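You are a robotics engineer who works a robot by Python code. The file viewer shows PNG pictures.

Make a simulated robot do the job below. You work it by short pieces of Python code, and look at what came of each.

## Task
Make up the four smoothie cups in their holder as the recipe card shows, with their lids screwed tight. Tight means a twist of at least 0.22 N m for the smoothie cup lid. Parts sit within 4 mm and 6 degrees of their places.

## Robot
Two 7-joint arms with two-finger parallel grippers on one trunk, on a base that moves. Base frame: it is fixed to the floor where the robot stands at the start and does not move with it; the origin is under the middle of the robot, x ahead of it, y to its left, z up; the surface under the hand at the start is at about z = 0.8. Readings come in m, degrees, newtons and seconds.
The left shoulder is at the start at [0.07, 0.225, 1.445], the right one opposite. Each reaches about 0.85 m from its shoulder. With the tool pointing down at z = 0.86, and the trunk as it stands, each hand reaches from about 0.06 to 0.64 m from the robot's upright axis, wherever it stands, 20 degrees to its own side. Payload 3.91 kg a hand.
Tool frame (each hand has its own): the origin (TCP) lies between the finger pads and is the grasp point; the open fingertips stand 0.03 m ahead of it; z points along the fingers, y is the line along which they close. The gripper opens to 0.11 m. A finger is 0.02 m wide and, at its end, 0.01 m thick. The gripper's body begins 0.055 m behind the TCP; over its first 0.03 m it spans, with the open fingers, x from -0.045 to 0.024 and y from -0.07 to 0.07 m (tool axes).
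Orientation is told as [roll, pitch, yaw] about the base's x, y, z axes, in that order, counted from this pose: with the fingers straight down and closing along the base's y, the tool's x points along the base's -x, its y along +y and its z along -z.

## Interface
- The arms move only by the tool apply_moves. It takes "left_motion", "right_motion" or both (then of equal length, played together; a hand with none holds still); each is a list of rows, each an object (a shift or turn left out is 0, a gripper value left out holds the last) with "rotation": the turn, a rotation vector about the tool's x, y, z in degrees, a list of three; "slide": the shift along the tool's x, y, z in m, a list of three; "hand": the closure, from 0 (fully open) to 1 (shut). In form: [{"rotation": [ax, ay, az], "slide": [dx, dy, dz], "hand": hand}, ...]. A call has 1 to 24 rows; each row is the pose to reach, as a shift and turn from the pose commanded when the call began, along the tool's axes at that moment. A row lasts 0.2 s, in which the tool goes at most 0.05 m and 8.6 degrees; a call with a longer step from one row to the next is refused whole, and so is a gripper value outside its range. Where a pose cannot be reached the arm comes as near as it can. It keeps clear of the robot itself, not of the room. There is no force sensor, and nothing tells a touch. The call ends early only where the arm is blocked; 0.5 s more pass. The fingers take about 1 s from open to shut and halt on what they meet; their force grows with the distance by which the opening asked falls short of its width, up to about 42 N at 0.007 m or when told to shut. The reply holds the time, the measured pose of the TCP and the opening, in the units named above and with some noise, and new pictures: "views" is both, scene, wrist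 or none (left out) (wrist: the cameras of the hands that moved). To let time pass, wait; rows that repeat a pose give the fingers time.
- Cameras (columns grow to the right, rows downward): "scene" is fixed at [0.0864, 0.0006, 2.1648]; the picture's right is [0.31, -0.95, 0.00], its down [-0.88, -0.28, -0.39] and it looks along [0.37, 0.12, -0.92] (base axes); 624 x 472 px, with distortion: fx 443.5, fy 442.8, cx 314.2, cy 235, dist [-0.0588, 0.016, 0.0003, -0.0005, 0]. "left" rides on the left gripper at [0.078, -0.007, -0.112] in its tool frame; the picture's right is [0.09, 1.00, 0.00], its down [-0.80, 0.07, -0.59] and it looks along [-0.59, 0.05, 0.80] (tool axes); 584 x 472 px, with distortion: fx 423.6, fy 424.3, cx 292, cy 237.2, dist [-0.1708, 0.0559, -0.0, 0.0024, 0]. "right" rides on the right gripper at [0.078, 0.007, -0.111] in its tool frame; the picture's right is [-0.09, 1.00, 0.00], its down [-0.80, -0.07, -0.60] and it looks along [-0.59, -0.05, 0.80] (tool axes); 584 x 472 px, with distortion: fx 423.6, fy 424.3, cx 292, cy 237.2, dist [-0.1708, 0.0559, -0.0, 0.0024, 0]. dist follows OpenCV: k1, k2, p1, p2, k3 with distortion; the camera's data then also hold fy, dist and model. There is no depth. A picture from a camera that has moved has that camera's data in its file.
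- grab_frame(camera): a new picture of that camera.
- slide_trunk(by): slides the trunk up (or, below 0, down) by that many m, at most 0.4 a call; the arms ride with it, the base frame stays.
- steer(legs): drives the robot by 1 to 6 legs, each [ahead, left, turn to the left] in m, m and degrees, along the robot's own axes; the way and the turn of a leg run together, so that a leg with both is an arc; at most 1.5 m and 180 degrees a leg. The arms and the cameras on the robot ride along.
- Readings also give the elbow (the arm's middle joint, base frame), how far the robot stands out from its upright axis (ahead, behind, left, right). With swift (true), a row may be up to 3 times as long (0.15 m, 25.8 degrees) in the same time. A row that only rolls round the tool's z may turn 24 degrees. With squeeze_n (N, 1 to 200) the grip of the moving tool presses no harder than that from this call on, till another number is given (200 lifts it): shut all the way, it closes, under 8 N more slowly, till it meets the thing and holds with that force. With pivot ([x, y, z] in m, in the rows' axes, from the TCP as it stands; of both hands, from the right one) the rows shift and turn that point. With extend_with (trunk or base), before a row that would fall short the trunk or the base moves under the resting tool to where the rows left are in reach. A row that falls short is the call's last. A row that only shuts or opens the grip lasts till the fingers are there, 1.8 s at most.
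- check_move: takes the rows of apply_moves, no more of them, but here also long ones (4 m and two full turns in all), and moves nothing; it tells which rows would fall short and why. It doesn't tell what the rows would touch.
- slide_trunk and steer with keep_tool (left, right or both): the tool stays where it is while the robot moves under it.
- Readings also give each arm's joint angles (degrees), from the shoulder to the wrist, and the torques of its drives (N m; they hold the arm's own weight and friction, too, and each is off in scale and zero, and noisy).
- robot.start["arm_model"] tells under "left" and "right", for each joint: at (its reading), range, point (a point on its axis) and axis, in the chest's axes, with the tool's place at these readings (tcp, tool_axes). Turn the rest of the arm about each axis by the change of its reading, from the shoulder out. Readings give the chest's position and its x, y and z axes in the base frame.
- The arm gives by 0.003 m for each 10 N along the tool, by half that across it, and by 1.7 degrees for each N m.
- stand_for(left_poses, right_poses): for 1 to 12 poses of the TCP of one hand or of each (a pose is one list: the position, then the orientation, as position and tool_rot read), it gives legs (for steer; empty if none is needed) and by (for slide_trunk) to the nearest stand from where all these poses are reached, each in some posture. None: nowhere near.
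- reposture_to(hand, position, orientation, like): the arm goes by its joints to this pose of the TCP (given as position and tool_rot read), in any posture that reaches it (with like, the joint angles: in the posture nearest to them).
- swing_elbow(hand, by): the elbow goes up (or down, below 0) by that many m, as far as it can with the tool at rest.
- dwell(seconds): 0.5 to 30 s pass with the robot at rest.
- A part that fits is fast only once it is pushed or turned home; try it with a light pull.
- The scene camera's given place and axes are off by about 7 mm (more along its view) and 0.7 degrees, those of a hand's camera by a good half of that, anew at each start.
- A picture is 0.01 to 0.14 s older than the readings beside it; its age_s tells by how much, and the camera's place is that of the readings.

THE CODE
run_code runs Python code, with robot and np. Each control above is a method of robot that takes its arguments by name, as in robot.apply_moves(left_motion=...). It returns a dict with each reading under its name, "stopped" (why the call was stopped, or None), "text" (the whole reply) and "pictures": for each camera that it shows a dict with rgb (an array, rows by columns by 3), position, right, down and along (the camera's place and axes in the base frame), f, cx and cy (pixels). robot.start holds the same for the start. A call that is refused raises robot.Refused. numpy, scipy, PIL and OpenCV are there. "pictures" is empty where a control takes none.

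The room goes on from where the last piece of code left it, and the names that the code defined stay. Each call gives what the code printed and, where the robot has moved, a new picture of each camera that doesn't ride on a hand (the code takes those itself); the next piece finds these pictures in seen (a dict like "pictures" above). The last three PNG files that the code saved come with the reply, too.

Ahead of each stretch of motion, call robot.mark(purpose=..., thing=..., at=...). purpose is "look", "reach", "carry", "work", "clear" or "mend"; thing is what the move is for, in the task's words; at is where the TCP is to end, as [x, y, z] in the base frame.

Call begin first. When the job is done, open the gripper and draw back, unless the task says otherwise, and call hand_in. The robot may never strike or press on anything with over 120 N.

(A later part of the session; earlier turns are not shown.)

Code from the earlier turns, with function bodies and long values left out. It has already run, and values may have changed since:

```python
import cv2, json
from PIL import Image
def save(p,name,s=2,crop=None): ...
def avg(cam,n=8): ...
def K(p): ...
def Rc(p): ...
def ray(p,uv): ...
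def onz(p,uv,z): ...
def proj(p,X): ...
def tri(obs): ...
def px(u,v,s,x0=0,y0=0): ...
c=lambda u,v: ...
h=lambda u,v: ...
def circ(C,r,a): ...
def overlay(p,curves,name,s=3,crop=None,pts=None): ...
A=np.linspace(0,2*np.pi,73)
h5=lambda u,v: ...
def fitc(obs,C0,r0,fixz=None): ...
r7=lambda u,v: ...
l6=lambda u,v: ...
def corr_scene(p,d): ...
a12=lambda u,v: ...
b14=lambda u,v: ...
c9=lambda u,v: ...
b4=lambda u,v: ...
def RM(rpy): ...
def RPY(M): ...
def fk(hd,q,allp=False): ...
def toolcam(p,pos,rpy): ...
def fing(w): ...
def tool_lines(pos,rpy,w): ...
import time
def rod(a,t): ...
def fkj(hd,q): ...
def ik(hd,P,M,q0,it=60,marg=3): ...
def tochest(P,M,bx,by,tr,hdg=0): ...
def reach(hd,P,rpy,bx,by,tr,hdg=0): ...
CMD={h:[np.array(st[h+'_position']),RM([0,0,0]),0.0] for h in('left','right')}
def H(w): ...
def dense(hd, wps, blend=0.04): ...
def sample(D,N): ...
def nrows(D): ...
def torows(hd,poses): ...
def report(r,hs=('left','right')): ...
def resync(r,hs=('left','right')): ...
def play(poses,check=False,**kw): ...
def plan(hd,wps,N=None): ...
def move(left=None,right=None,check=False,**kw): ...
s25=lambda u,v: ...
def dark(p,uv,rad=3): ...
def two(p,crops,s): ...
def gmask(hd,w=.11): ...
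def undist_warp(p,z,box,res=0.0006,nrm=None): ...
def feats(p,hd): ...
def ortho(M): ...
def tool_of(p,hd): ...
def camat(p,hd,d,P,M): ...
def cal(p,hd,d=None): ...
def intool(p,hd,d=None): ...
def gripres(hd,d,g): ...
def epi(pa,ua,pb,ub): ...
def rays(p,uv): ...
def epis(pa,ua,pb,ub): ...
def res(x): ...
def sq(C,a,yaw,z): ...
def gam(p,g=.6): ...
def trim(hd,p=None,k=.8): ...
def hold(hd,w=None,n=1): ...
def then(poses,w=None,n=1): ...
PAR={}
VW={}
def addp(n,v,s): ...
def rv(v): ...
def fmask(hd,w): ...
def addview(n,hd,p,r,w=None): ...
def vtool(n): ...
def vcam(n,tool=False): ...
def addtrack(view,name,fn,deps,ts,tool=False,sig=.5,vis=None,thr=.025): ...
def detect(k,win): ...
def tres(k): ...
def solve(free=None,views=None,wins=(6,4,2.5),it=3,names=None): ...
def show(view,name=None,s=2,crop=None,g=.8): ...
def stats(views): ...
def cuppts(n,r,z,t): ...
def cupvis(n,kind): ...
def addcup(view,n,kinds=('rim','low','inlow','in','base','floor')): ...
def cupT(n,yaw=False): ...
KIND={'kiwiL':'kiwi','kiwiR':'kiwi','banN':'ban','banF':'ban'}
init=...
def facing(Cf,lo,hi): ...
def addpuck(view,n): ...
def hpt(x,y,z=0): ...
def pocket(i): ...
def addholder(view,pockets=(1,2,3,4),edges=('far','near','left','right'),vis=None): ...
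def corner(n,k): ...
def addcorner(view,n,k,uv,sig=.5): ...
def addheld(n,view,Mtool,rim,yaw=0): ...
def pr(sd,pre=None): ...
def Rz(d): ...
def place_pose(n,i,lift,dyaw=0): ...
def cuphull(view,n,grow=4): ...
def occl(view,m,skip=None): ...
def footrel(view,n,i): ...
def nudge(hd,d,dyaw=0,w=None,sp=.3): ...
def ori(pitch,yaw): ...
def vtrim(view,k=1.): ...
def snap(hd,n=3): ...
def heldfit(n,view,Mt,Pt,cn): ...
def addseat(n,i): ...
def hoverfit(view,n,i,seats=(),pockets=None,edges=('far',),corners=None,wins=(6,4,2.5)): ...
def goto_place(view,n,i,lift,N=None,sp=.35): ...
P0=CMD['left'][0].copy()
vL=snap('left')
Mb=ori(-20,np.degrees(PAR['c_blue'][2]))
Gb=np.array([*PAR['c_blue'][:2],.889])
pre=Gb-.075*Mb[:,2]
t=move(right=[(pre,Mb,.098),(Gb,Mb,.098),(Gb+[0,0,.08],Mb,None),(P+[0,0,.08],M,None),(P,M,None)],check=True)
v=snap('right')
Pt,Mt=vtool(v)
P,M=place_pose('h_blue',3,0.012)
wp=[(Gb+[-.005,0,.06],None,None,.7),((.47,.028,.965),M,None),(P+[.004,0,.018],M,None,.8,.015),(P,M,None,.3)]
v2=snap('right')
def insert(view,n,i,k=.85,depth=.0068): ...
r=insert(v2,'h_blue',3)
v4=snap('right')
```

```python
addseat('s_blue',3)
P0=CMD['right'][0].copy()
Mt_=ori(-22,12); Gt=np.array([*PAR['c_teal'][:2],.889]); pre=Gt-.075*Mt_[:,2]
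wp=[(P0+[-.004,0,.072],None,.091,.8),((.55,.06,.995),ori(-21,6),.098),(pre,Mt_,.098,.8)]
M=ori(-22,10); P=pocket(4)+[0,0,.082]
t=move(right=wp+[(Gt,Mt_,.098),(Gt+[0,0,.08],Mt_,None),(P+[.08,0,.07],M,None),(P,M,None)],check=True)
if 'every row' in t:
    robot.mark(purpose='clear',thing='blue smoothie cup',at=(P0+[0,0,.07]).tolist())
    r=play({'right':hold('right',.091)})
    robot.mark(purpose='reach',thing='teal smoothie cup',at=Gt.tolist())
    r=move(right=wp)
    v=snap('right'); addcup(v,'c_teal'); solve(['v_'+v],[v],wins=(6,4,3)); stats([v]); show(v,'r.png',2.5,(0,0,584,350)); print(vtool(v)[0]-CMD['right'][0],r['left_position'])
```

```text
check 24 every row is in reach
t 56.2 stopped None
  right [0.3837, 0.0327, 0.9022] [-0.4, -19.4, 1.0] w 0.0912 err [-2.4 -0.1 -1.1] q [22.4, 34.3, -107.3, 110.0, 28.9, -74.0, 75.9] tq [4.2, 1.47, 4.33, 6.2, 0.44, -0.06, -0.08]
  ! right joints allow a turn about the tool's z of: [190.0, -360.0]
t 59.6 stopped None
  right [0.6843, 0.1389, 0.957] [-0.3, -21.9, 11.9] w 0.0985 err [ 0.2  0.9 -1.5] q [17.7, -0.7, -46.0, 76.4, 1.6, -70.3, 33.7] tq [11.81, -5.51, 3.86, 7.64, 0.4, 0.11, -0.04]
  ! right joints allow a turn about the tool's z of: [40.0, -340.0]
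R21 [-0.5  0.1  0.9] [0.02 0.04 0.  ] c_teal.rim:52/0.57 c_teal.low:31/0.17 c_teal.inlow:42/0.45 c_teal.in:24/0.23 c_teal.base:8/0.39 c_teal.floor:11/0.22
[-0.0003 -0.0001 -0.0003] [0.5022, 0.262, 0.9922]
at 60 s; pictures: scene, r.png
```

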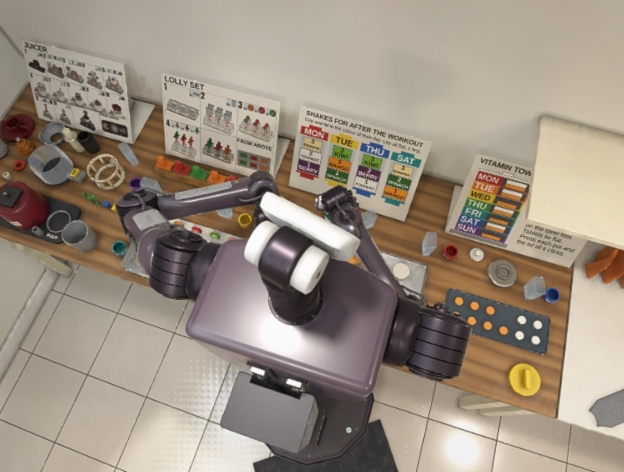

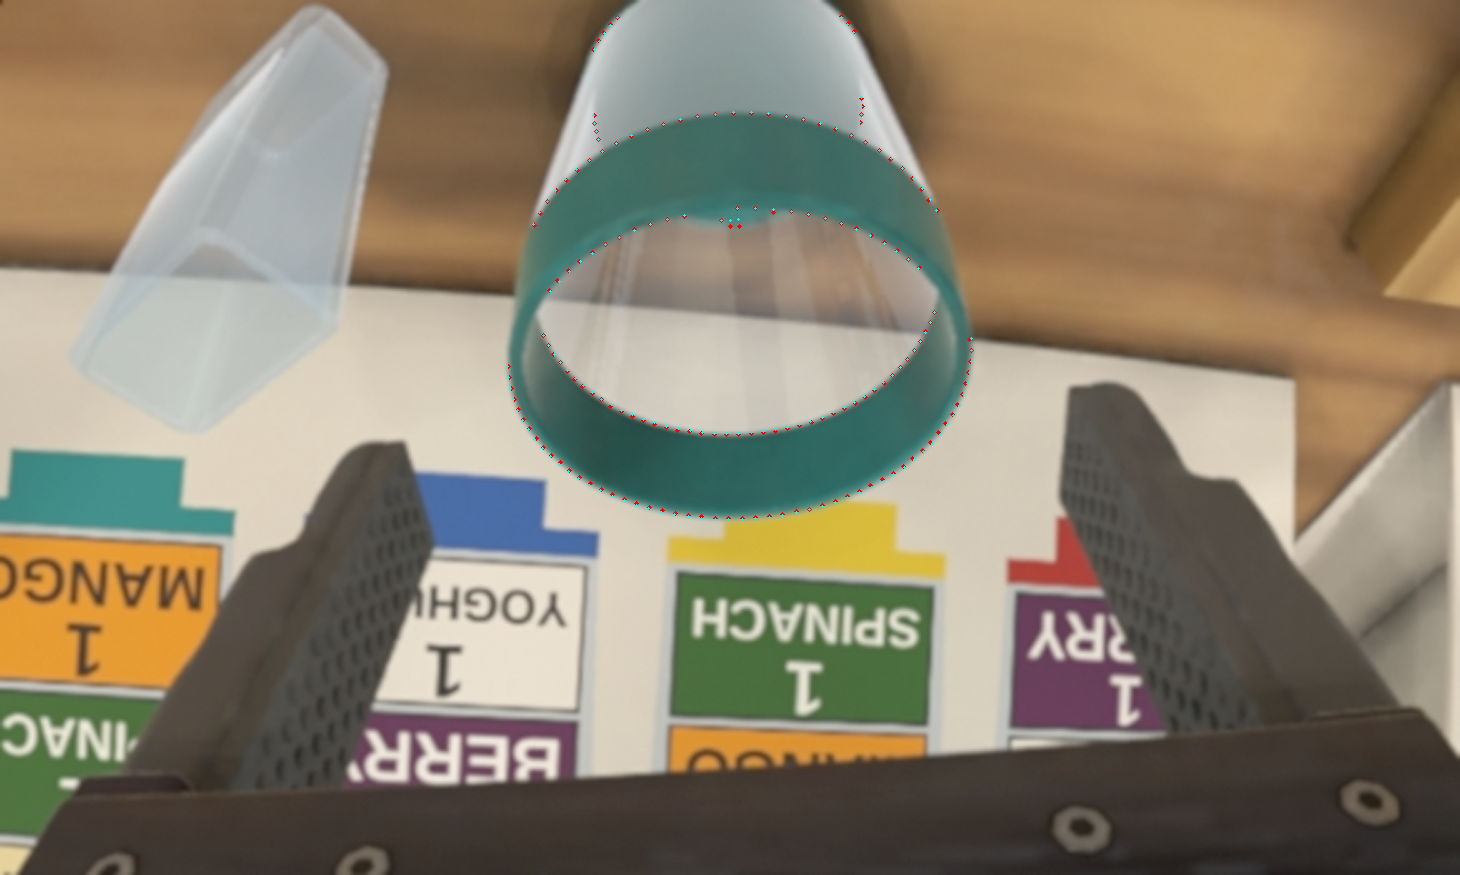

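```python
vtrim(v,.6)
r=play({'right':then(plan('right',[(Gt,Mt_,.098,.5)]),0.0)},squeeze_n=22)
v=snap('right'); Pt,Mt=vtool(v); heldfit('h_teal',v,Mt,Pt,'c_teal')
assert .08<r['right_grip_width']<.087
P,M=place_pose('h_teal',4,0.012); print(P,RPY(M))
wp=[(Gt+[-.008,0,.06],None,None,.7,.03),((.61,.115,.965),None,None),((.48,-.072,.965),M,None),(P+[.004,0,.018],M,None,.8,.015),(P,M,None,.3)]
robot.mark(purpose='carry',thing='teal smoothie cup',at=(P-[0,0,.018]).tolist())
r=move(right=wp); v2=snap('right')
hoverfit(v2,'h_teal',4,('s_blue',),pockets=(4,),edges=('far','right')); print([proj(vcam(v2,True),corner('h_teal',k)) for k in(-1,1)])
show(v2,'r.png',2.5,(0,0,584,350)); Image.fromarray(two(VW[v2]['p'],[(220,0,270,50),(320,0,370,50)],14)).save('a.png')
```

```text
t 62.3 stopped None
  right [0.7115, 0.1442, 0.8895] [0.0, -22.1, 12.3] w 0.0834 err [-0.1  0.4  0.5] q [23.0, -6.6, -45.0, 54.8, 1.3, -56.0, 33.2] tq [11.66, -5.8, 2.94, 6.63, 0.32, -0.02, -0.08]
  ! right joints allow a turn about the tool's z of: [0.0, -330.0]
h_teal [-0.0046 -0.0002 -0.0086 -0.0004 -0.0021  0.0305]
[ 0.3848 -0.0723  0.9206] [  0.0401 -22.0221  10.6244]
t 65.9 stopped None
  right [0.3837, -0.0736, 0.9196] [0.4, -22.1, 11.0] w 0.0834 err [-1.1 -1.3 -1. ] q [-30.2, 48.4, -52.0, 121.1, 27.7, -48.3, 31.5] tq [-0.09, 4.31, 2.29, 6.49, 0.44, 0.27, -0.06]
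  ! right joints allow a turn about the tool's z of: [180.0, -280.0]
R23 [-0.  -0.3 -0.3] [-0.04  0.03 -0.01] h_teal.rim:15/0.40 h_teal.low:27/0.18 h_teal.inlow:37/0.24 h_teal.in:20/0.15 h_teal.base:28/0.22 h_teal.floor:20/0.14 H.far:2/0.10 H.right:9/0.16 s_blue.rim:7/0.33 s_blue.low:18/0.13 s_blue.inlow:13/0.16 s_blue.in:11/0.14 s_blue.base:31/0.13
(array([-0.0013, -0.0011,  0.0106]), array([0.2661, 0.0629, 0.5433])) [0.3888 0.1864 0.408  1.2988 1.3289 1.4622]
[array([[235.5284,  13.7669]]), array([[347.8105,  21.6684]])]
at 66 s; pictures: scene, r.png, a.png
```

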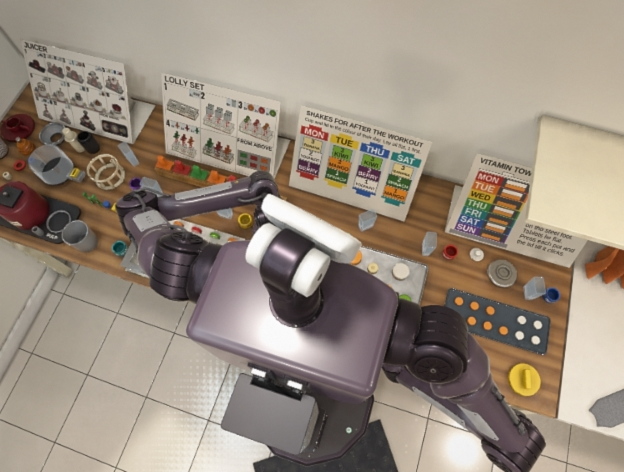

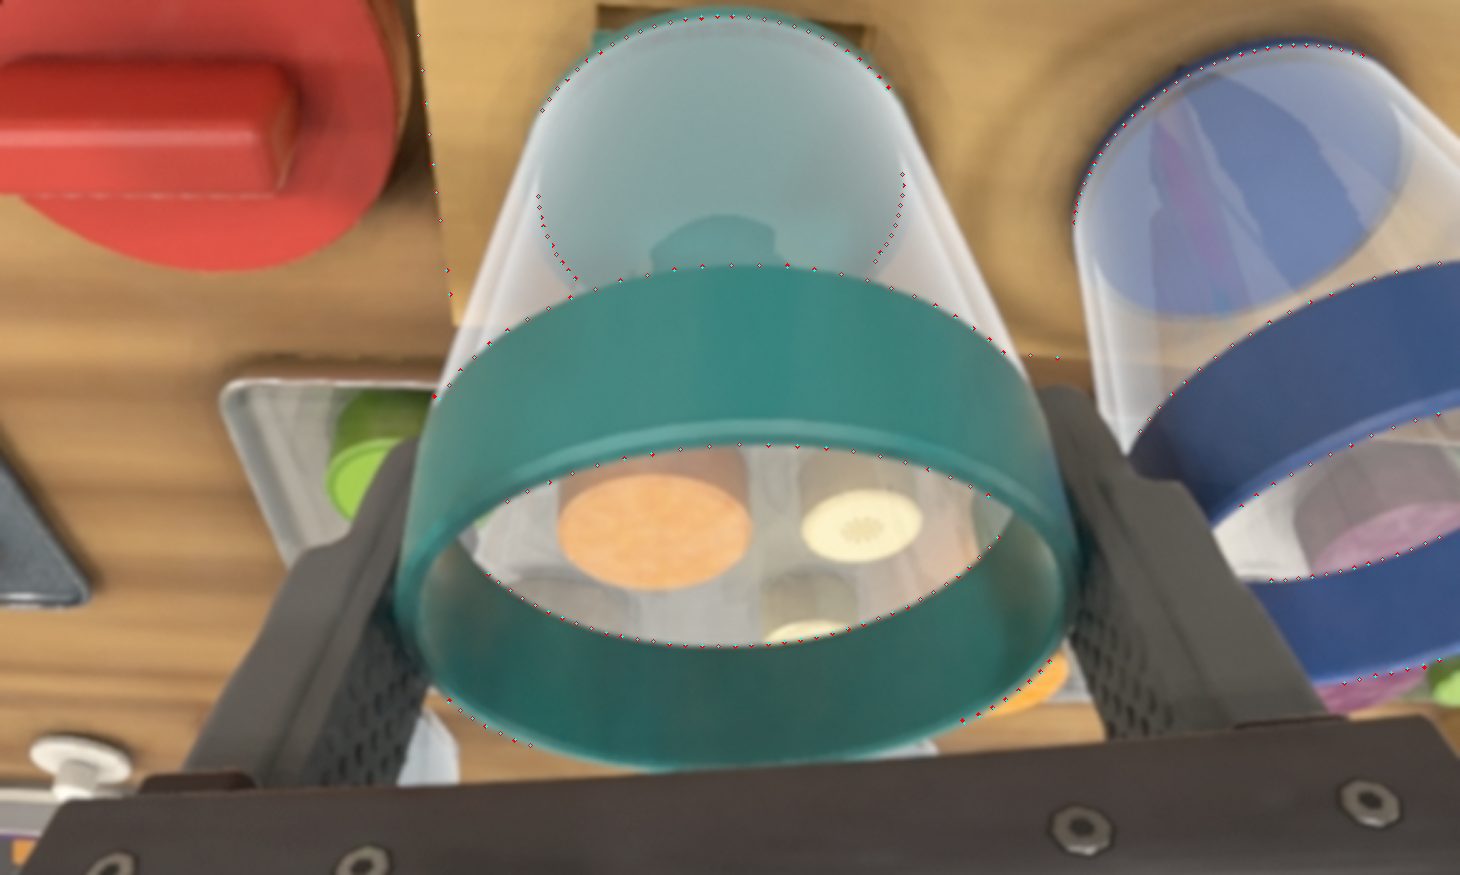

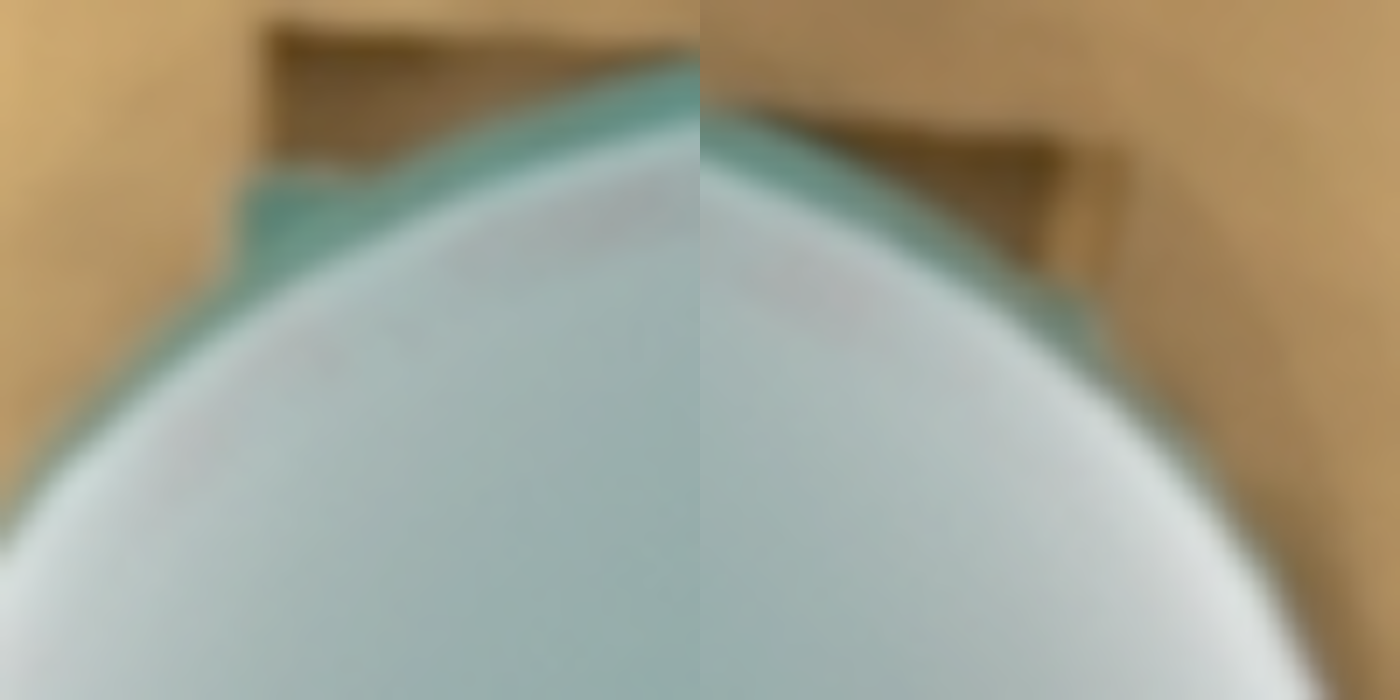

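```python
PAR['h_teal'][5]-=.004
r=insert(v2,'h_teal',4,k=.95)
v4=snap('right'); hoverfit(v4,'h_teal',4,('s_blue',),pockets=(4,),edges=('far','right'))
show(v4,'r.png',2.5,(0,0,584,350));
```

```text
t 67.2 stopped None
  right [0.3856, -0.0722, 0.9035] [0.3, -22.1, 10.4] w 0.0834 err [-0.4 -1.   0.3] q [-29.2, 46.2, -51.9, 117.5, 26.6, -47.1, 32.1] tq [-0.95, 5.1, 2.54, 6.11, 0.3, 0.26, -0.02]
  ! right joints allow a turn about the tool's z of: [170.0, -290.0]
R24 [-0.  -0.5  0.1] [-0.06  0.04  0.02] h_teal.rim:15/0.31 h_teal.low:27/0.19 h_teal.inlow:37/0.36 h_teal.in:20/0.19 h_teal.base:28/0.18 h_teal.floor:20/0.11 H.right:9/0.19 s_blue.low:12/0.14 s_blue.inlow:9/0.06 s_blue.in:8/0.11 s_blue.base:30/0.14
(array([ 0.0008,  0.0001, -0.0058]), array([ 0.2431,  0.087 , -0.0337])) [0.47   0.1939 0.5507 1.3394 1.3818 1.4545]
at 67 s; pictures: scene, r.png
```

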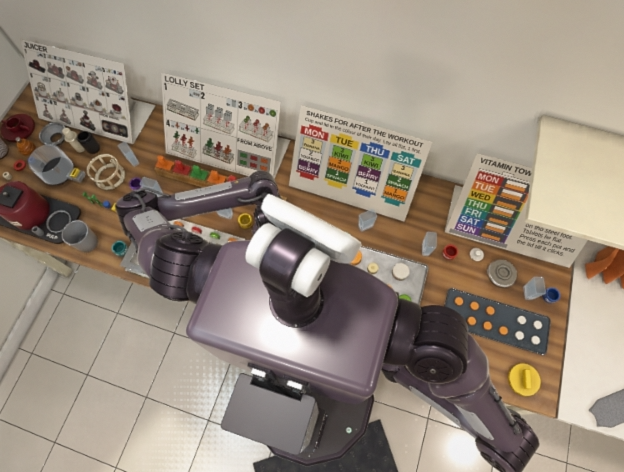

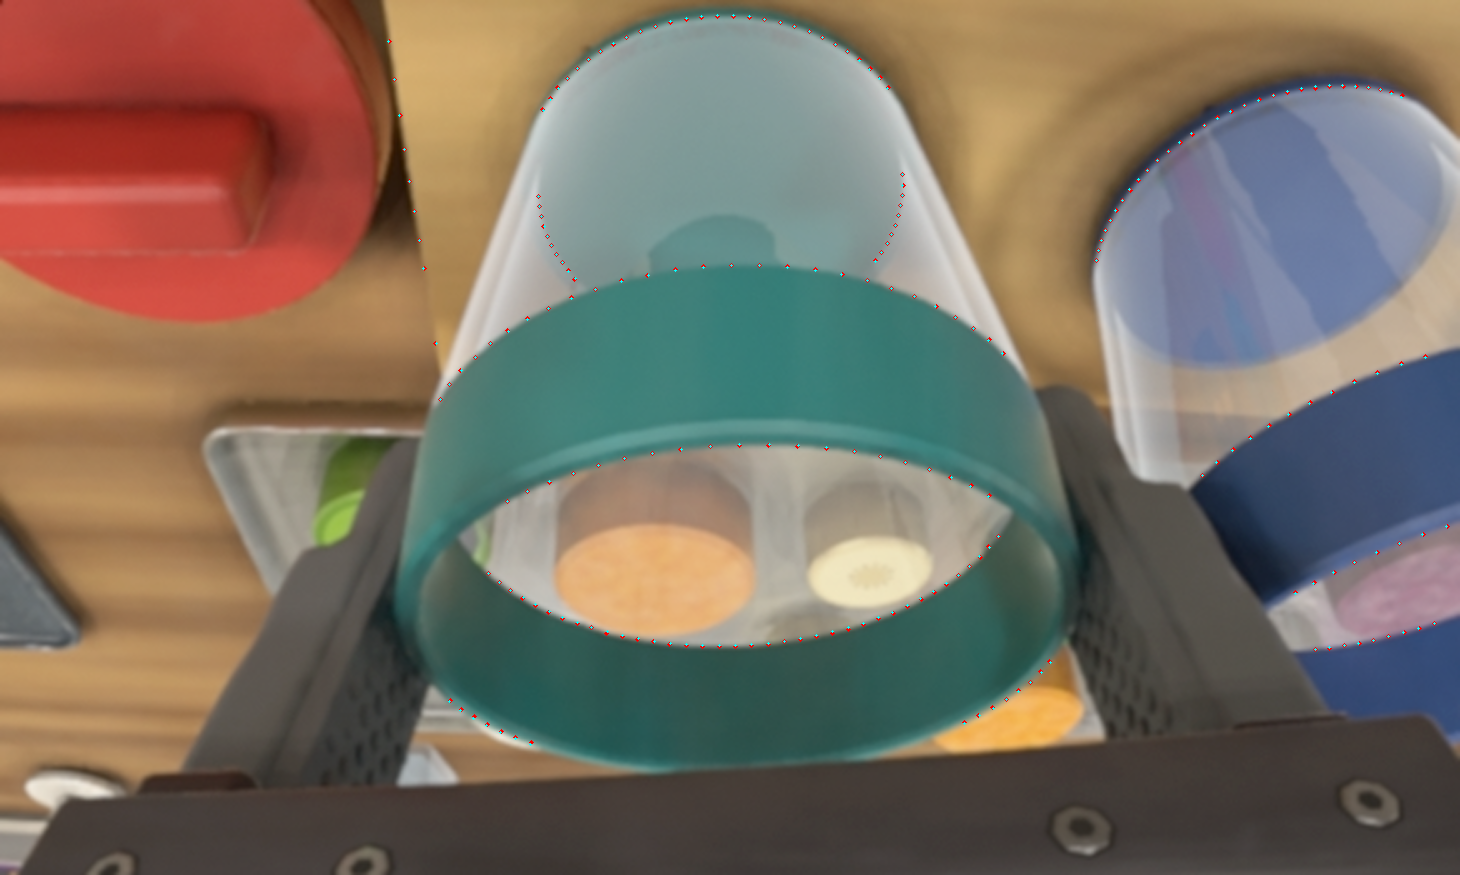

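```python
addseat('s_teal',4)
t0=time.time(); sd=solve(wins=(0,),it=2); print(time.time()-t0)
pr(sd,('m_','cup','hold','hdim','tz','pz','big','ban','kiwi','s_','p_','g'))
def clear(n,yaw,left,wo):
    c_=PAR['p_'+n]; best=1
    Z=Rz(yaw)[:2,:2]
    for m in left:
        if m==n: continue
        q=Z.T@(PAR['p_'+m]-c_); dx=max(abs(q[0])-.01,0); y=abs(q[1]); dy=max(wo/2-y,y-wo/2-.01,0); best=min(best,np.hypot(dx,dy)-PAR[KIND[m]][0])
    return best
order=['mangoN','yogR','spinM','banN','berryN','spinL','berryF','yogL','mangoF','banF','kiwiL','kiwiR']
rem=list(order)
for n in order:
    wo=2*PAR[KIND[n]][0]+.012
    print(n,[(y,round(clear(n,y,rem,wo)*1000)) for y in range(-45,46,15)]); rem.remove(n)
```

```text
6.282456636428833
m_left [ 0.0027 -0.0028  0.0078 -0.0041 -0.003  -0.003 ] [0.3 0.2 0.6 0.7 0.8 0.9]
m_right [ 0.001  -0.0006  0.0012 -0.0001  0.0004  0.0023] [0.3 0.1 0.6 0.8 1.  1. ]
g [ 0.0093  0.0289  0.0002  0.0232 -0.0639  0.0454  0.0249] [0.1 0.8 0.2 0.7 0.8 0.6 0.3]
tz [0.8005] [0.7]
cup [0.0979 0.0419 0.0393 0.0217 0.034  0.0117 0.0124 0.031  0.0457] [0.4 0.1 0.1 0.1 0.1 0.4 0.4 0.1 0.2]
pz [0.8037] [0.6]
big [0.0267 0.0217] [0.1 0.2]
kiwi [0.0232 0.0181] [0.2 1.1]
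ban [0.0167 0.0191] [0.1 0.2]
p_kiwiL [0.5984 0.2722] [0.7 0.3]
p_berryF [0.5963 0.2037] [0.5 0.3]
p_berryN [0.5051 0.1547] [0.4 0.3]
p_spinL [0.5181 0.2318] [0.4 0.3]
p_yogL [0.5784 0.1386] [0.5 0.3]
p_spinM [0.5124 0.0449] [0.4 0.2]
p_mangoF [0.5961 0.0487] [0.5 0.3]
p_mangoN [ 0.5101 -0.0777] [0.5 0.3]
p_kiwiR [ 0.498  -0.1436] [0.5 0.4]
p_banN [ 0.507  -0.0196] [0.4 0.3]
p_banF [ 0.5769 -0.0214] [0.5 0.3]
p_yogR [ 0.5921 -0.1093] [0.5 0.4]
hold [0.3856 0.0843 0.0003 0.8206] [0.4 0.2 0.9 0.6]
hdim [0.1039 0.0476 0.2098 0.0527] [0.1 0.1 0.2 0.1]
s_yel [0.3852 0.1358 0.9132 0.0008 0.0023 0.    ] [  0.4   0.2   0.6   0.9   1.1 300. ]
s_blue [0.3852 0.0318 0.9126 0.0002 0.0003 0.    ] [  0.4   0.3   0.6   1.4   1.5 300. ]
mangoN [(-45, 7), (-30, 1), (-15, -2), (0, -1), (15, -2), (30, 2), (45, 12)]
yogR [(-45, 35), (-30, 37), (-15, 30), (0, 29), (15, 29), (30, 29), (45, 34)]
spinM [(-45, 16), (-30, 7), (-15, 4), (0, 5), (15, 5), (30, 12), (45, 23)]
banN [(-45, 27), (-30, 35), (-15, 42), (0, 47), (15, 40), (30, 33), (45, 25)]
berryN [(-45, 14), (-30, 8), (-15, 8), (0, 8), (15, 9), (30, 17), (45, 10)]
spinL [(-45, 23), (-30, 28), (-15, 36), (0, 42), (15, 32), (30, 22), (45, 14)]
berryF [(-45, 2), (-30, -3), (-15, -2), (0, -3), (15, 2), (30, 7), (45, 17)]
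yogL [(-45, 40), (-30, 30), (-15, 23), (0, 21), (15, 22), (30, 21), (45, 26)]
mangoF [(-45, 16), (-30, 12), (-15, 13), (0, 12), (15, 17), (30, 26), (45, 36)]
banF [(-45, 88), (-30, 89), (-15, 88), (0, 90), (15, 94), (30, 101), (45, 109)]
kiwiL [(-45, 366), (-30, 364), (-15, 365), (0, 364), (15, 365), (30, 370), (45, 376)]
kiwiR [(-45, 1000), (-30, 1000), (-15, 1000), (0, 1000), (15, 1000), (30, 1000), (45, 1000)]
at 67 s; pictures: none, as the robot has not moved
```

```python
def line_far(view,uv):
    return ray(vcam(view),h5(*uv))
rows=[]
for view,uv in[('L0',(600,666)),(vL,(600,600)),('R0',(850,500)),('R7',(500,30)),('L8',(200,500))]:
    o,d=line_far(view,uv); print(view,[(o+d*(z-o[2])/d[2])[:2] for z in(.805,.81,.815)])
PY={'mangoN':42,'yogR':10,'spinM':30,'banN':15,'berryN':-10,'spinL':-10,'berryF':-60,'yogL':-25,'mangoF':-25,'banF':-30,'kiwiL':-10,'kiwiR':10}
def ptop(n): return PAR['pz'][0]+PAR[KIND[n]][1]
def pick_wps(hd,n,first):
    G=np.array([*PAR['p_'+n],ptop(n)-.010+.029]); M=ori(0,PY[n]); wo=2*PAR[KIND[n]][0]+.012
    return first+[(G+[0,0,.105],M,wo,1,.04),(G+[0,0,.03],M,wo,.8,0),(G,M,wo,.33)],G
P0=CMD['right'][0].copy()
wp,G=pick_wps('right','mangoN',[(P0+[-.004,0,.068],None,.091,.8,.025)])
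t=move(right=wp+[(G+[0,0,.13],None,None),((.385,-.072,.975),ori(0,30),None),((.385,-.072,.92),None,None)],check=True)
```

```text
L0 [array([0.6491, 0.2244]), array([0.6448, 0.2248]), array([0.6405, 0.2253])]
L16 [array([0.6493, 0.2292]), array([0.6453, 0.2296]), array([0.6414, 0.23  ])]
R0 [array([ 0.6487, -0.1193]), array([ 0.6456, -0.1196]), array([ 0.6425, -0.12  ])]
R7 [array([ 0.645 , -0.1509]), array([ 0.6445, -0.1498]), array([ 0.644 , -0.1487])]
L8 [array([ 0.6517, -0.0246]), array([ 0.641 , -0.0208]), array([ 0.6302, -0.0171])]
check 19 every row is in reach
at 67 s; pictures: scene
```

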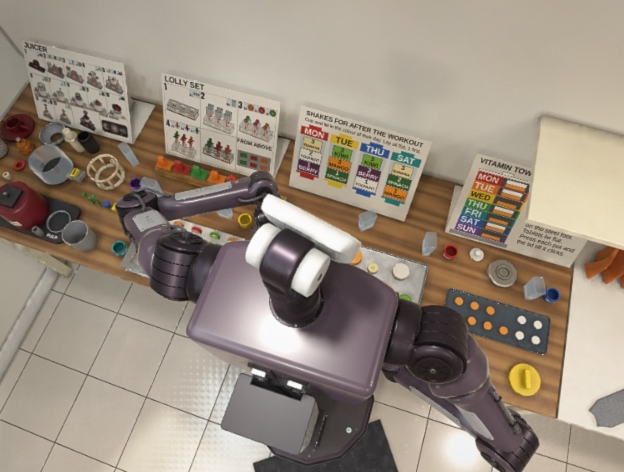

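```python
robot.mark(purpose='clear',thing='teal smoothie cup',at=(P0+[0,0,.07]).tolist())
r=play({'right':hold('right',.091)})
robot.mark(purpose='reach',thing='mango puck',at=G.tolist())
r=move(right=wp)
v=snap('right')
for n in('mangoN','banN','banF','yogR','kiwiR'): addpuck(v,n)
solve(['v_'+v],[v],wins=(6,4,3)); stats([v]); print(vtool(v)[0]-G); show(v,'r.png',2.5,(0,0,584,350));
```

```text
t 68.2 stopped None
  right [0.3843, -0.0718, 0.9016] [0.2, -22.0, 10.7] w 0.0927 err [-1.7 -0.6 -1.6] q [-29.2, 46.2, -52.0, 117.4, 26.7, -47.1, 31.9] tq [-0.7, 4.99, 2.62, 6.76, 0.38, 0.09, -0.02]
  ! right joints allow a turn about the tool's z of: [170.0, -290.0]
t 71.4 stopped None
  right [0.5107, -0.0791, 0.8438] [-0.1, -0.1, 42.1] w 0.0656 err [ 0.6 -1.4 -0.7] q [-10.5, 16.2, -19.4, 89.5, -35.1, -69.3, 14.2] tq [5.13, 1.82, 4.09, 6.67, 0.09, -0.28, -0.04]
  ! right joints allow a turn about the tool's z of: [150.0, -290.0]
R25 [-0.3 -0.4  0.2] [ 0.06  0.11 -0.14] p_mangoN.top:27/0.45 p_mangoN.bot:8/0.67 p_banN.top:4/0.37 p_banN.bot:3/0.38 p_yogR.top:6/0.45 p_yogR.bot:5/0.98 p_kiwiR.top:28/0.44 p_kiwiR.bot:7/0.81
[-0.0003 -0.0019 -0.    ]
at 71 s; pictures: scene, r.png
```

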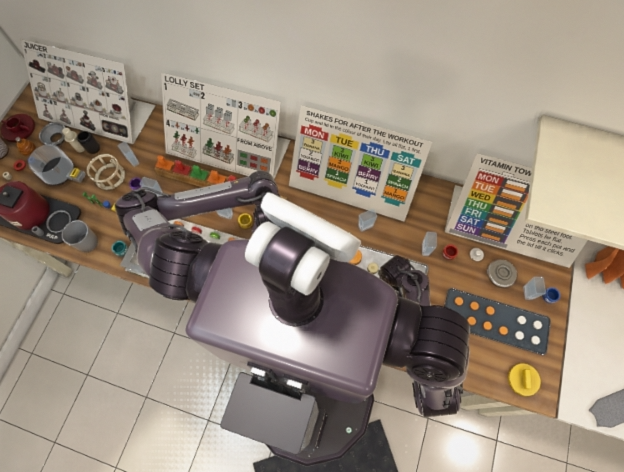

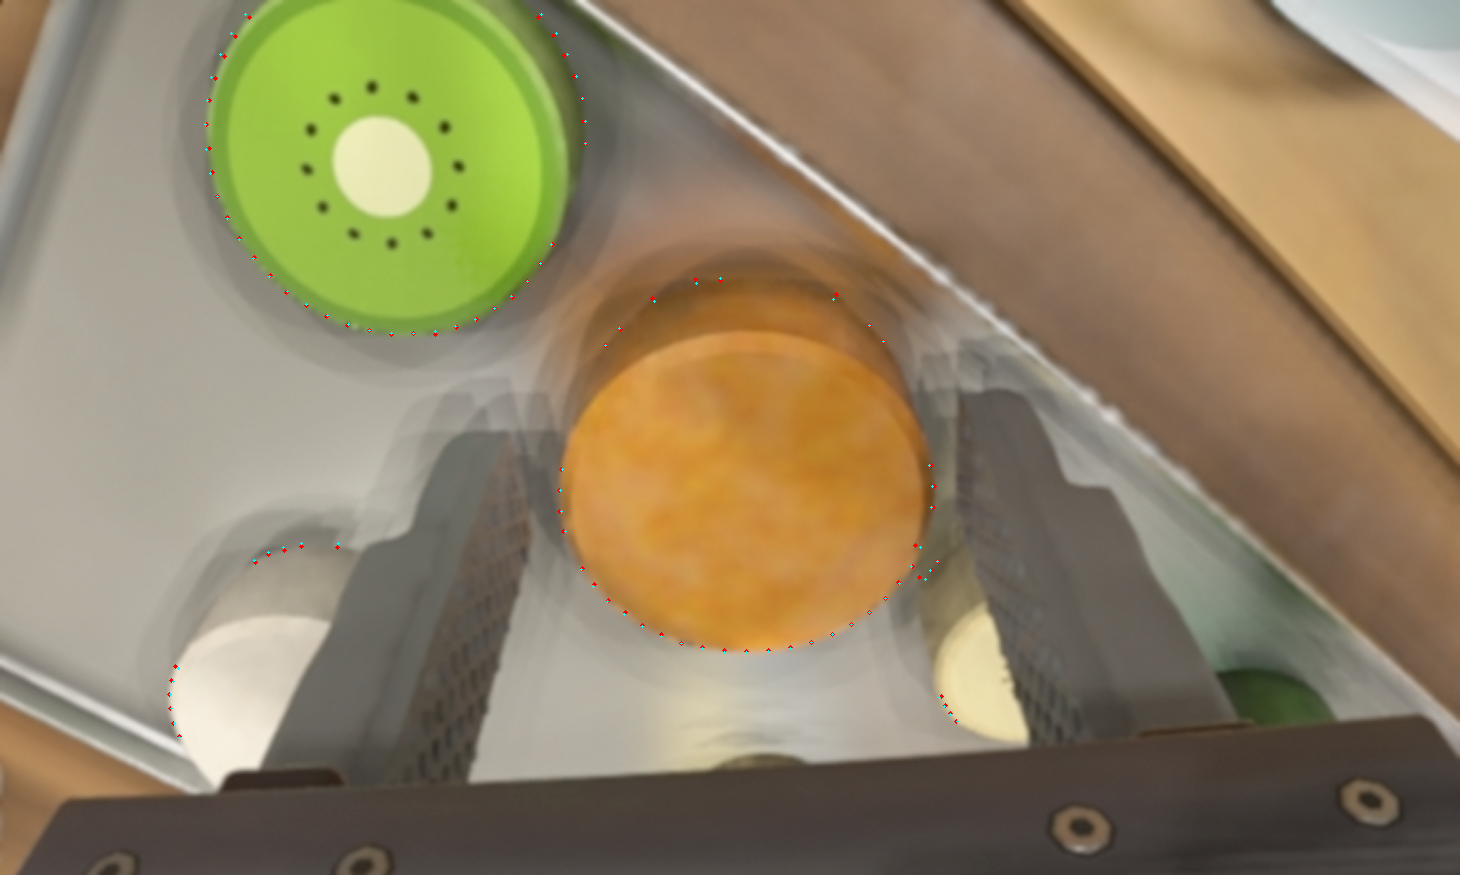

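```python
SEAT={'red':'s_red','yel':'s_yel','blue':'s_blue','teal':'s_teal'}
def carry_wps(hd,G,cup,yaw):
    C=PAR[SEAT[cup]][:3]; Hv=np.array([C[0],C[1],C[2]+.047]); M=ori(0,yaw)
    return [(G+[0,0,.03],None,None,.7,0),(np.array([G[0],G[1],.975]),None,None,1,.035),(Hv+[0,0,.014],M,None,.9,.012),(Hv,M,None,.3)],Hv
def heldpuck(view,n):
    k=KIND[n]; nm='hp_'+n+view; addp(nm,[0,0,.019,0,0],[.004,.0005,.003,.02,.005]); ts=np.linspace(0,2*np.pi,72,endpoint=False)
    def pts(t,dz):
        q=PAR[nm]; Rm=rv(np.array([q[4],q[3],0])); return q[:3]+np.c_[PAR[k][0]*np.cos(t),PAR[k][0]*np.sin(t),np.full(len(t),dz)]@Rm.T
    addtrack(view,nm+'.top',lambda t:pts(t,0),[nm,k],ts,True,vis=lambda X,C:X[:,0]<PAR[nm][0]-.003)
    addtrack(view,nm+'.topn',lambda t:pts(t,0),[nm,k],ts,True,sig=1.2,vis=lambda X,C:X[:,0]>PAR[nm][0]+.008,thr=.008)
    addtrack(view,nm+'.bot',lambda t:pts(t,PAR[k][1]),[nm,k],ts,True,vis=lambda X,C:X[:,0]>PAR[nm][0]+.45*PAR[k][0])
    solve([nm],[view],wins=(9,5,3),names=[nm]); X=np.r_[pts(A,0),pts(A,PAR[k][1])]
    m=np.zeros((472,584),np.uint8); cv2.fillConvexPoly(m,cv2.convexHull(proj(vcam(view,True),X).astype(np.int32)),255)
    return nm,cv2.dilate(m,np.ones((9,9),np.uint8)),lambda:pts(A[:-1],PAR[k][1]/2).mean(0)
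def hover_puck(hd,n,cup,name='r.png'):
    v=snap(hd); nm,m,cen=heldpuck(v,n); s_=SEAT[cup]
    addcup(v,s_,('rim','low','inlow','in'))
    ks=list(SEAT); i=ks.index(cup)
    for j in(i-1,i+1):
        if 0<=j<4: addcup(v,SEAT[ks[j]],('rim','low','inlow','in'))
    occl(v,m); solve(['v_'+v],[v],wins=(7,4,3),names=['s_']); solve(['v_'+v,s_],wins=(0,),names=[s_]); stats([v])
    P,M=vtool(v); e=P+M@cen()-PAR[s_][:3]; print('puck in tool',PAR[nm],'centre-rim',e,'tool-rim',P-PAR[s_][:3],'tilt',RPY(M).round(1),'cup',PAR[s_][:3])
    if name: show(v,name,2.5,(0,0,584,350))
    return v,e,P-PAR[s_][:3]
r=play({'right':hold('right',0)},squeeze_n=10)
assert .048<r['right_grip_width']<.057
wp,Hv=carry_wps('right',G,'teal',30)
robot.mark(purpose='carry',thing='mango puck',at=(Hv-[0,0,.034]).tolist())
r=move(right=wp)
v,e,et=hover_puck('right','mangoN','teal')
```

```text
t 72.6 stopped None
  right [0.5104, -0.0793, 0.8436] [0.0, 0.0, 42.3] w 0.0528 err [ 0.3 -1.6 -0.9] q [-10.5, 16.2, -19.3, 89.4, -35.3, -69.2, 14.1] tq [5.78, 1.69, 3.32, 6.34, 0.03, -0.17, -0.11]
  ! right joints allow a turn about the tool's z of: [150.0, -290.0]
t 74.7 stopped None
  right [0.3852, -0.0732, 0.9589] [0.1, 0.0, 30.2] w 0.0528 err [-0.7 -1.  -0.4] q [-38.8, 17.5, -11.5, 125.5, -42.7, -80.3, 32.5] tq [-0.93, 1.91, 2.41, 7.14, 0.03, -0.1, -0.16]
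  ! right joints allow a turn about the tool's z of: [240.0, -240.0]
R26 [ 0.2 -0.2  0. ] [-0.01 -0.   -0.  ] hp_mangoNR26.top:27/0.55 hp_mangoNR26.topn:22/0.24 hp_mangoNR26.bot:25/0.17 s_teal.rim:12/0.15 s_teal.low:24/0.12 s_teal.inlow:8/0.15 s_teal.in:18/0.34 s_blue.rim:19/0.54 s_blue.low:20/0.21 s_blue.inlow:27/0.54 s_blue.in:10/0.75
puck in tool [-0.0013 -0.0001  0.019  -0.0171 -0.0005] centre-rim [ 0.0016 -0.001   0.017 ] tool-rim [ 0.0003 -0.0018  0.0469] tilt [ 0.1  0.  30.2] cup [ 0.3855 -0.0719  0.912 ]
at 75 s; pictures: scene, r.png
```

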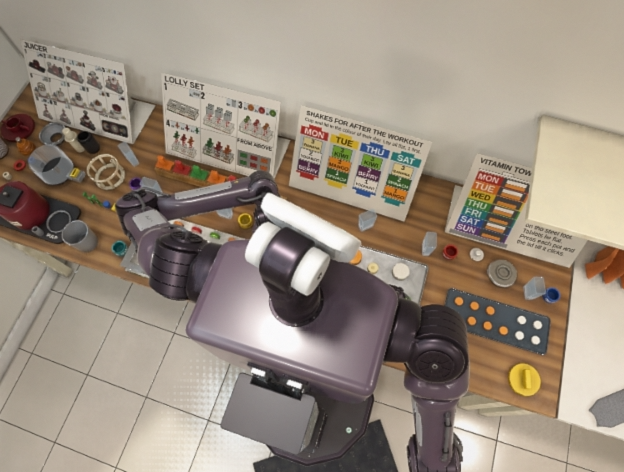

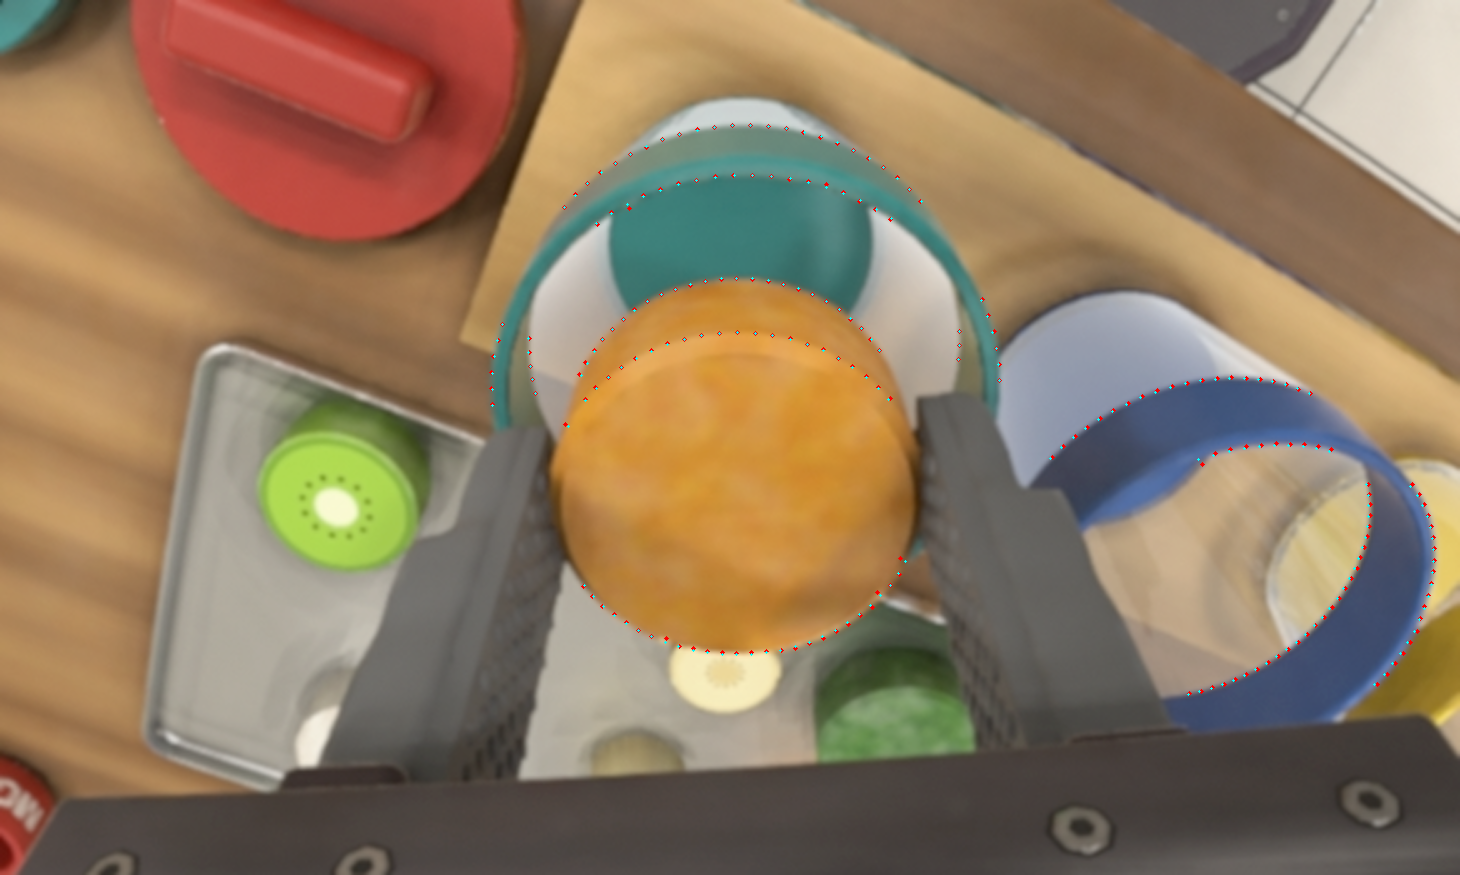

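```python
def lower(hd,e,dz,k=.9):
    P,M,g=CMD[hd]; d=-k*np.array([e[0],e[1],0]); N=max(3,int(np.ceil(dz/.012))+1); w=np.ones(N); w[0]=.6; w[-1]=.5; f=np.cumsum(w)/w.sum()
    return [(P+d-[0,0,dz*x],M,g) for x in f]
r=play({'right':lower('right',e,et[2]-.010)})
v,e,et=hover_puck('right','mangoN','teal')
```

```text
t 76.1 stopped None
  right [0.384, -0.0728, 0.9223] [0.2, 0.0, 30.2] w 0.0528 err [-0.4 -1.4 -0.1] q [-33.7, 26.1, -19.6, 119.0, -36.6, -74.0, 36.8] tq [0.21, 2.2, 2.85, 6.71, 0.05, -0.3, -0.14]
  ! right joints allow a turn about the tool's z of: [220.0, -310.0]
R27 [-0.5 -0.3  0.3] [-0.01 -0.04  0.  ] hp_mangoNR27.top:20/0.63 hp_mangoNR27.topn:19/0.80 hp_mangoNR27.bot:17/0.92 s_teal.rim:17/0.32 s_teal.low:24/0.17 s_teal.inlow:2/0.23 s_teal.in:13/0.18 s_blue.low:19/0.65 s_blue.inlow:3/0.20 s_blue.in:17/0.86
puck in tool [ 0.001   0.0008  0.0132 -0.0127 -0.0036] centre-rim [-0.0028 -0.0009 -0.0139] tool-rim [-0.0016 -0.0012  0.0102] tilt [ 0.1 -0.  30.2] cup [ 0.3856 -0.0719  0.9119]
at 76 s; pictures: scene, r.png
```

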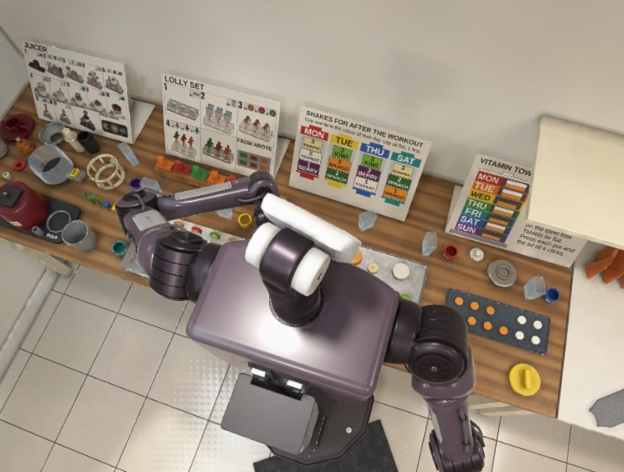

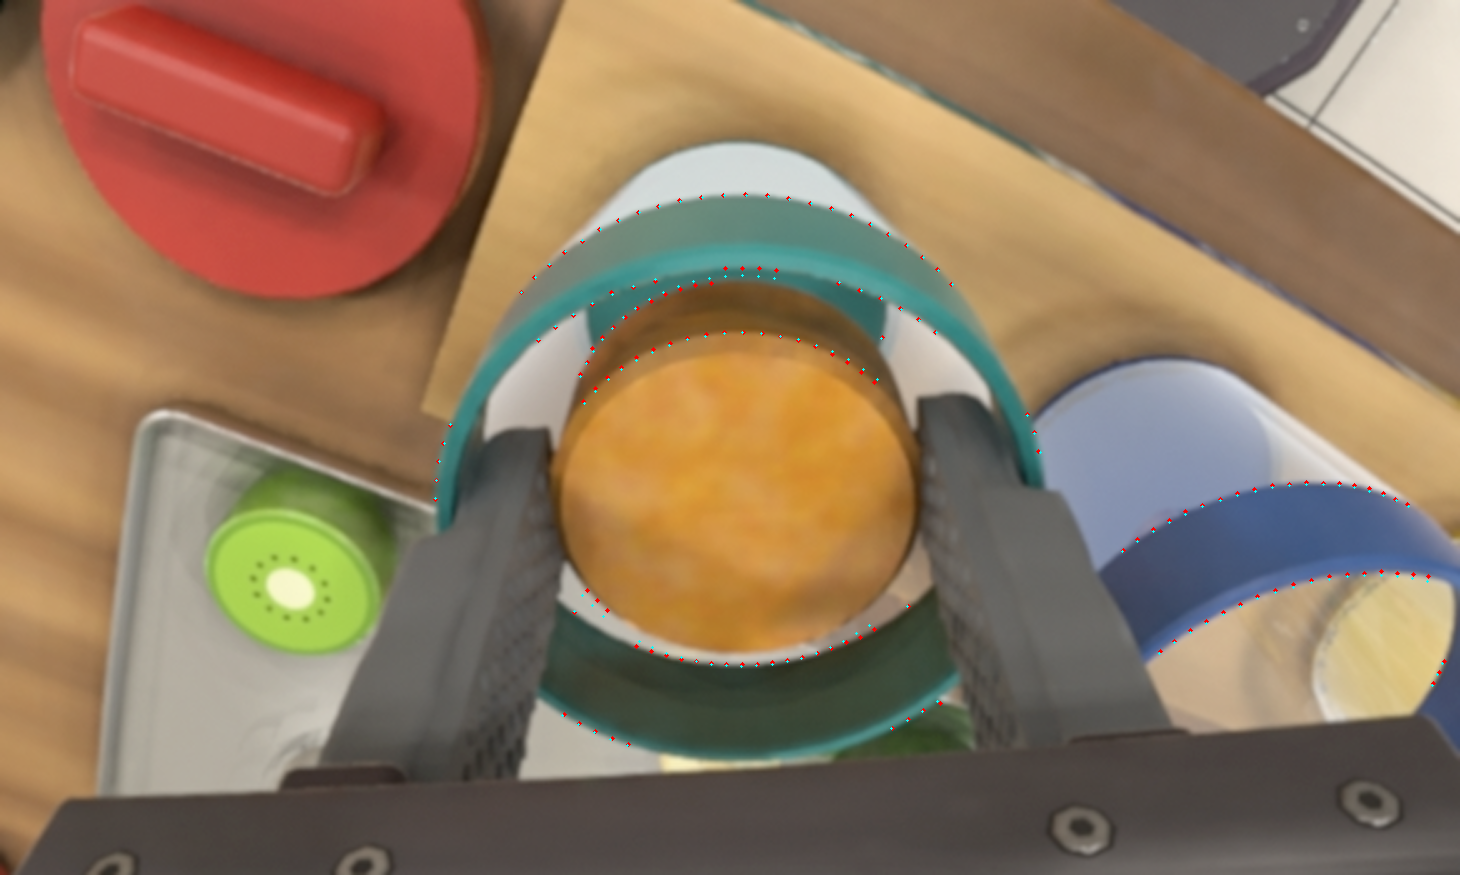

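```python
r=play({'right':hold('right',.0575)})
v=snap('right'); save(VW[v]['p'],'r.png',2.5,(0,0,584,350))
```

```text
t 76.8 stopped None
  right [0.3842, -0.0724, 0.9222] [0.3, 0.0, 30.3] w 0.0556 err [-0.2 -1.  -0.2] q [-33.6, 25.7, -19.4, 118.8, -36.9, -74.2, 36.6] tq [0.39, 2.93, 2.14, 7.11, 0.13, -0.2, 0.02]
  ! right joints allow a turn about the tool's z of: [220.0, -310.0]
at 77 s; pictures: scene, r.png
```

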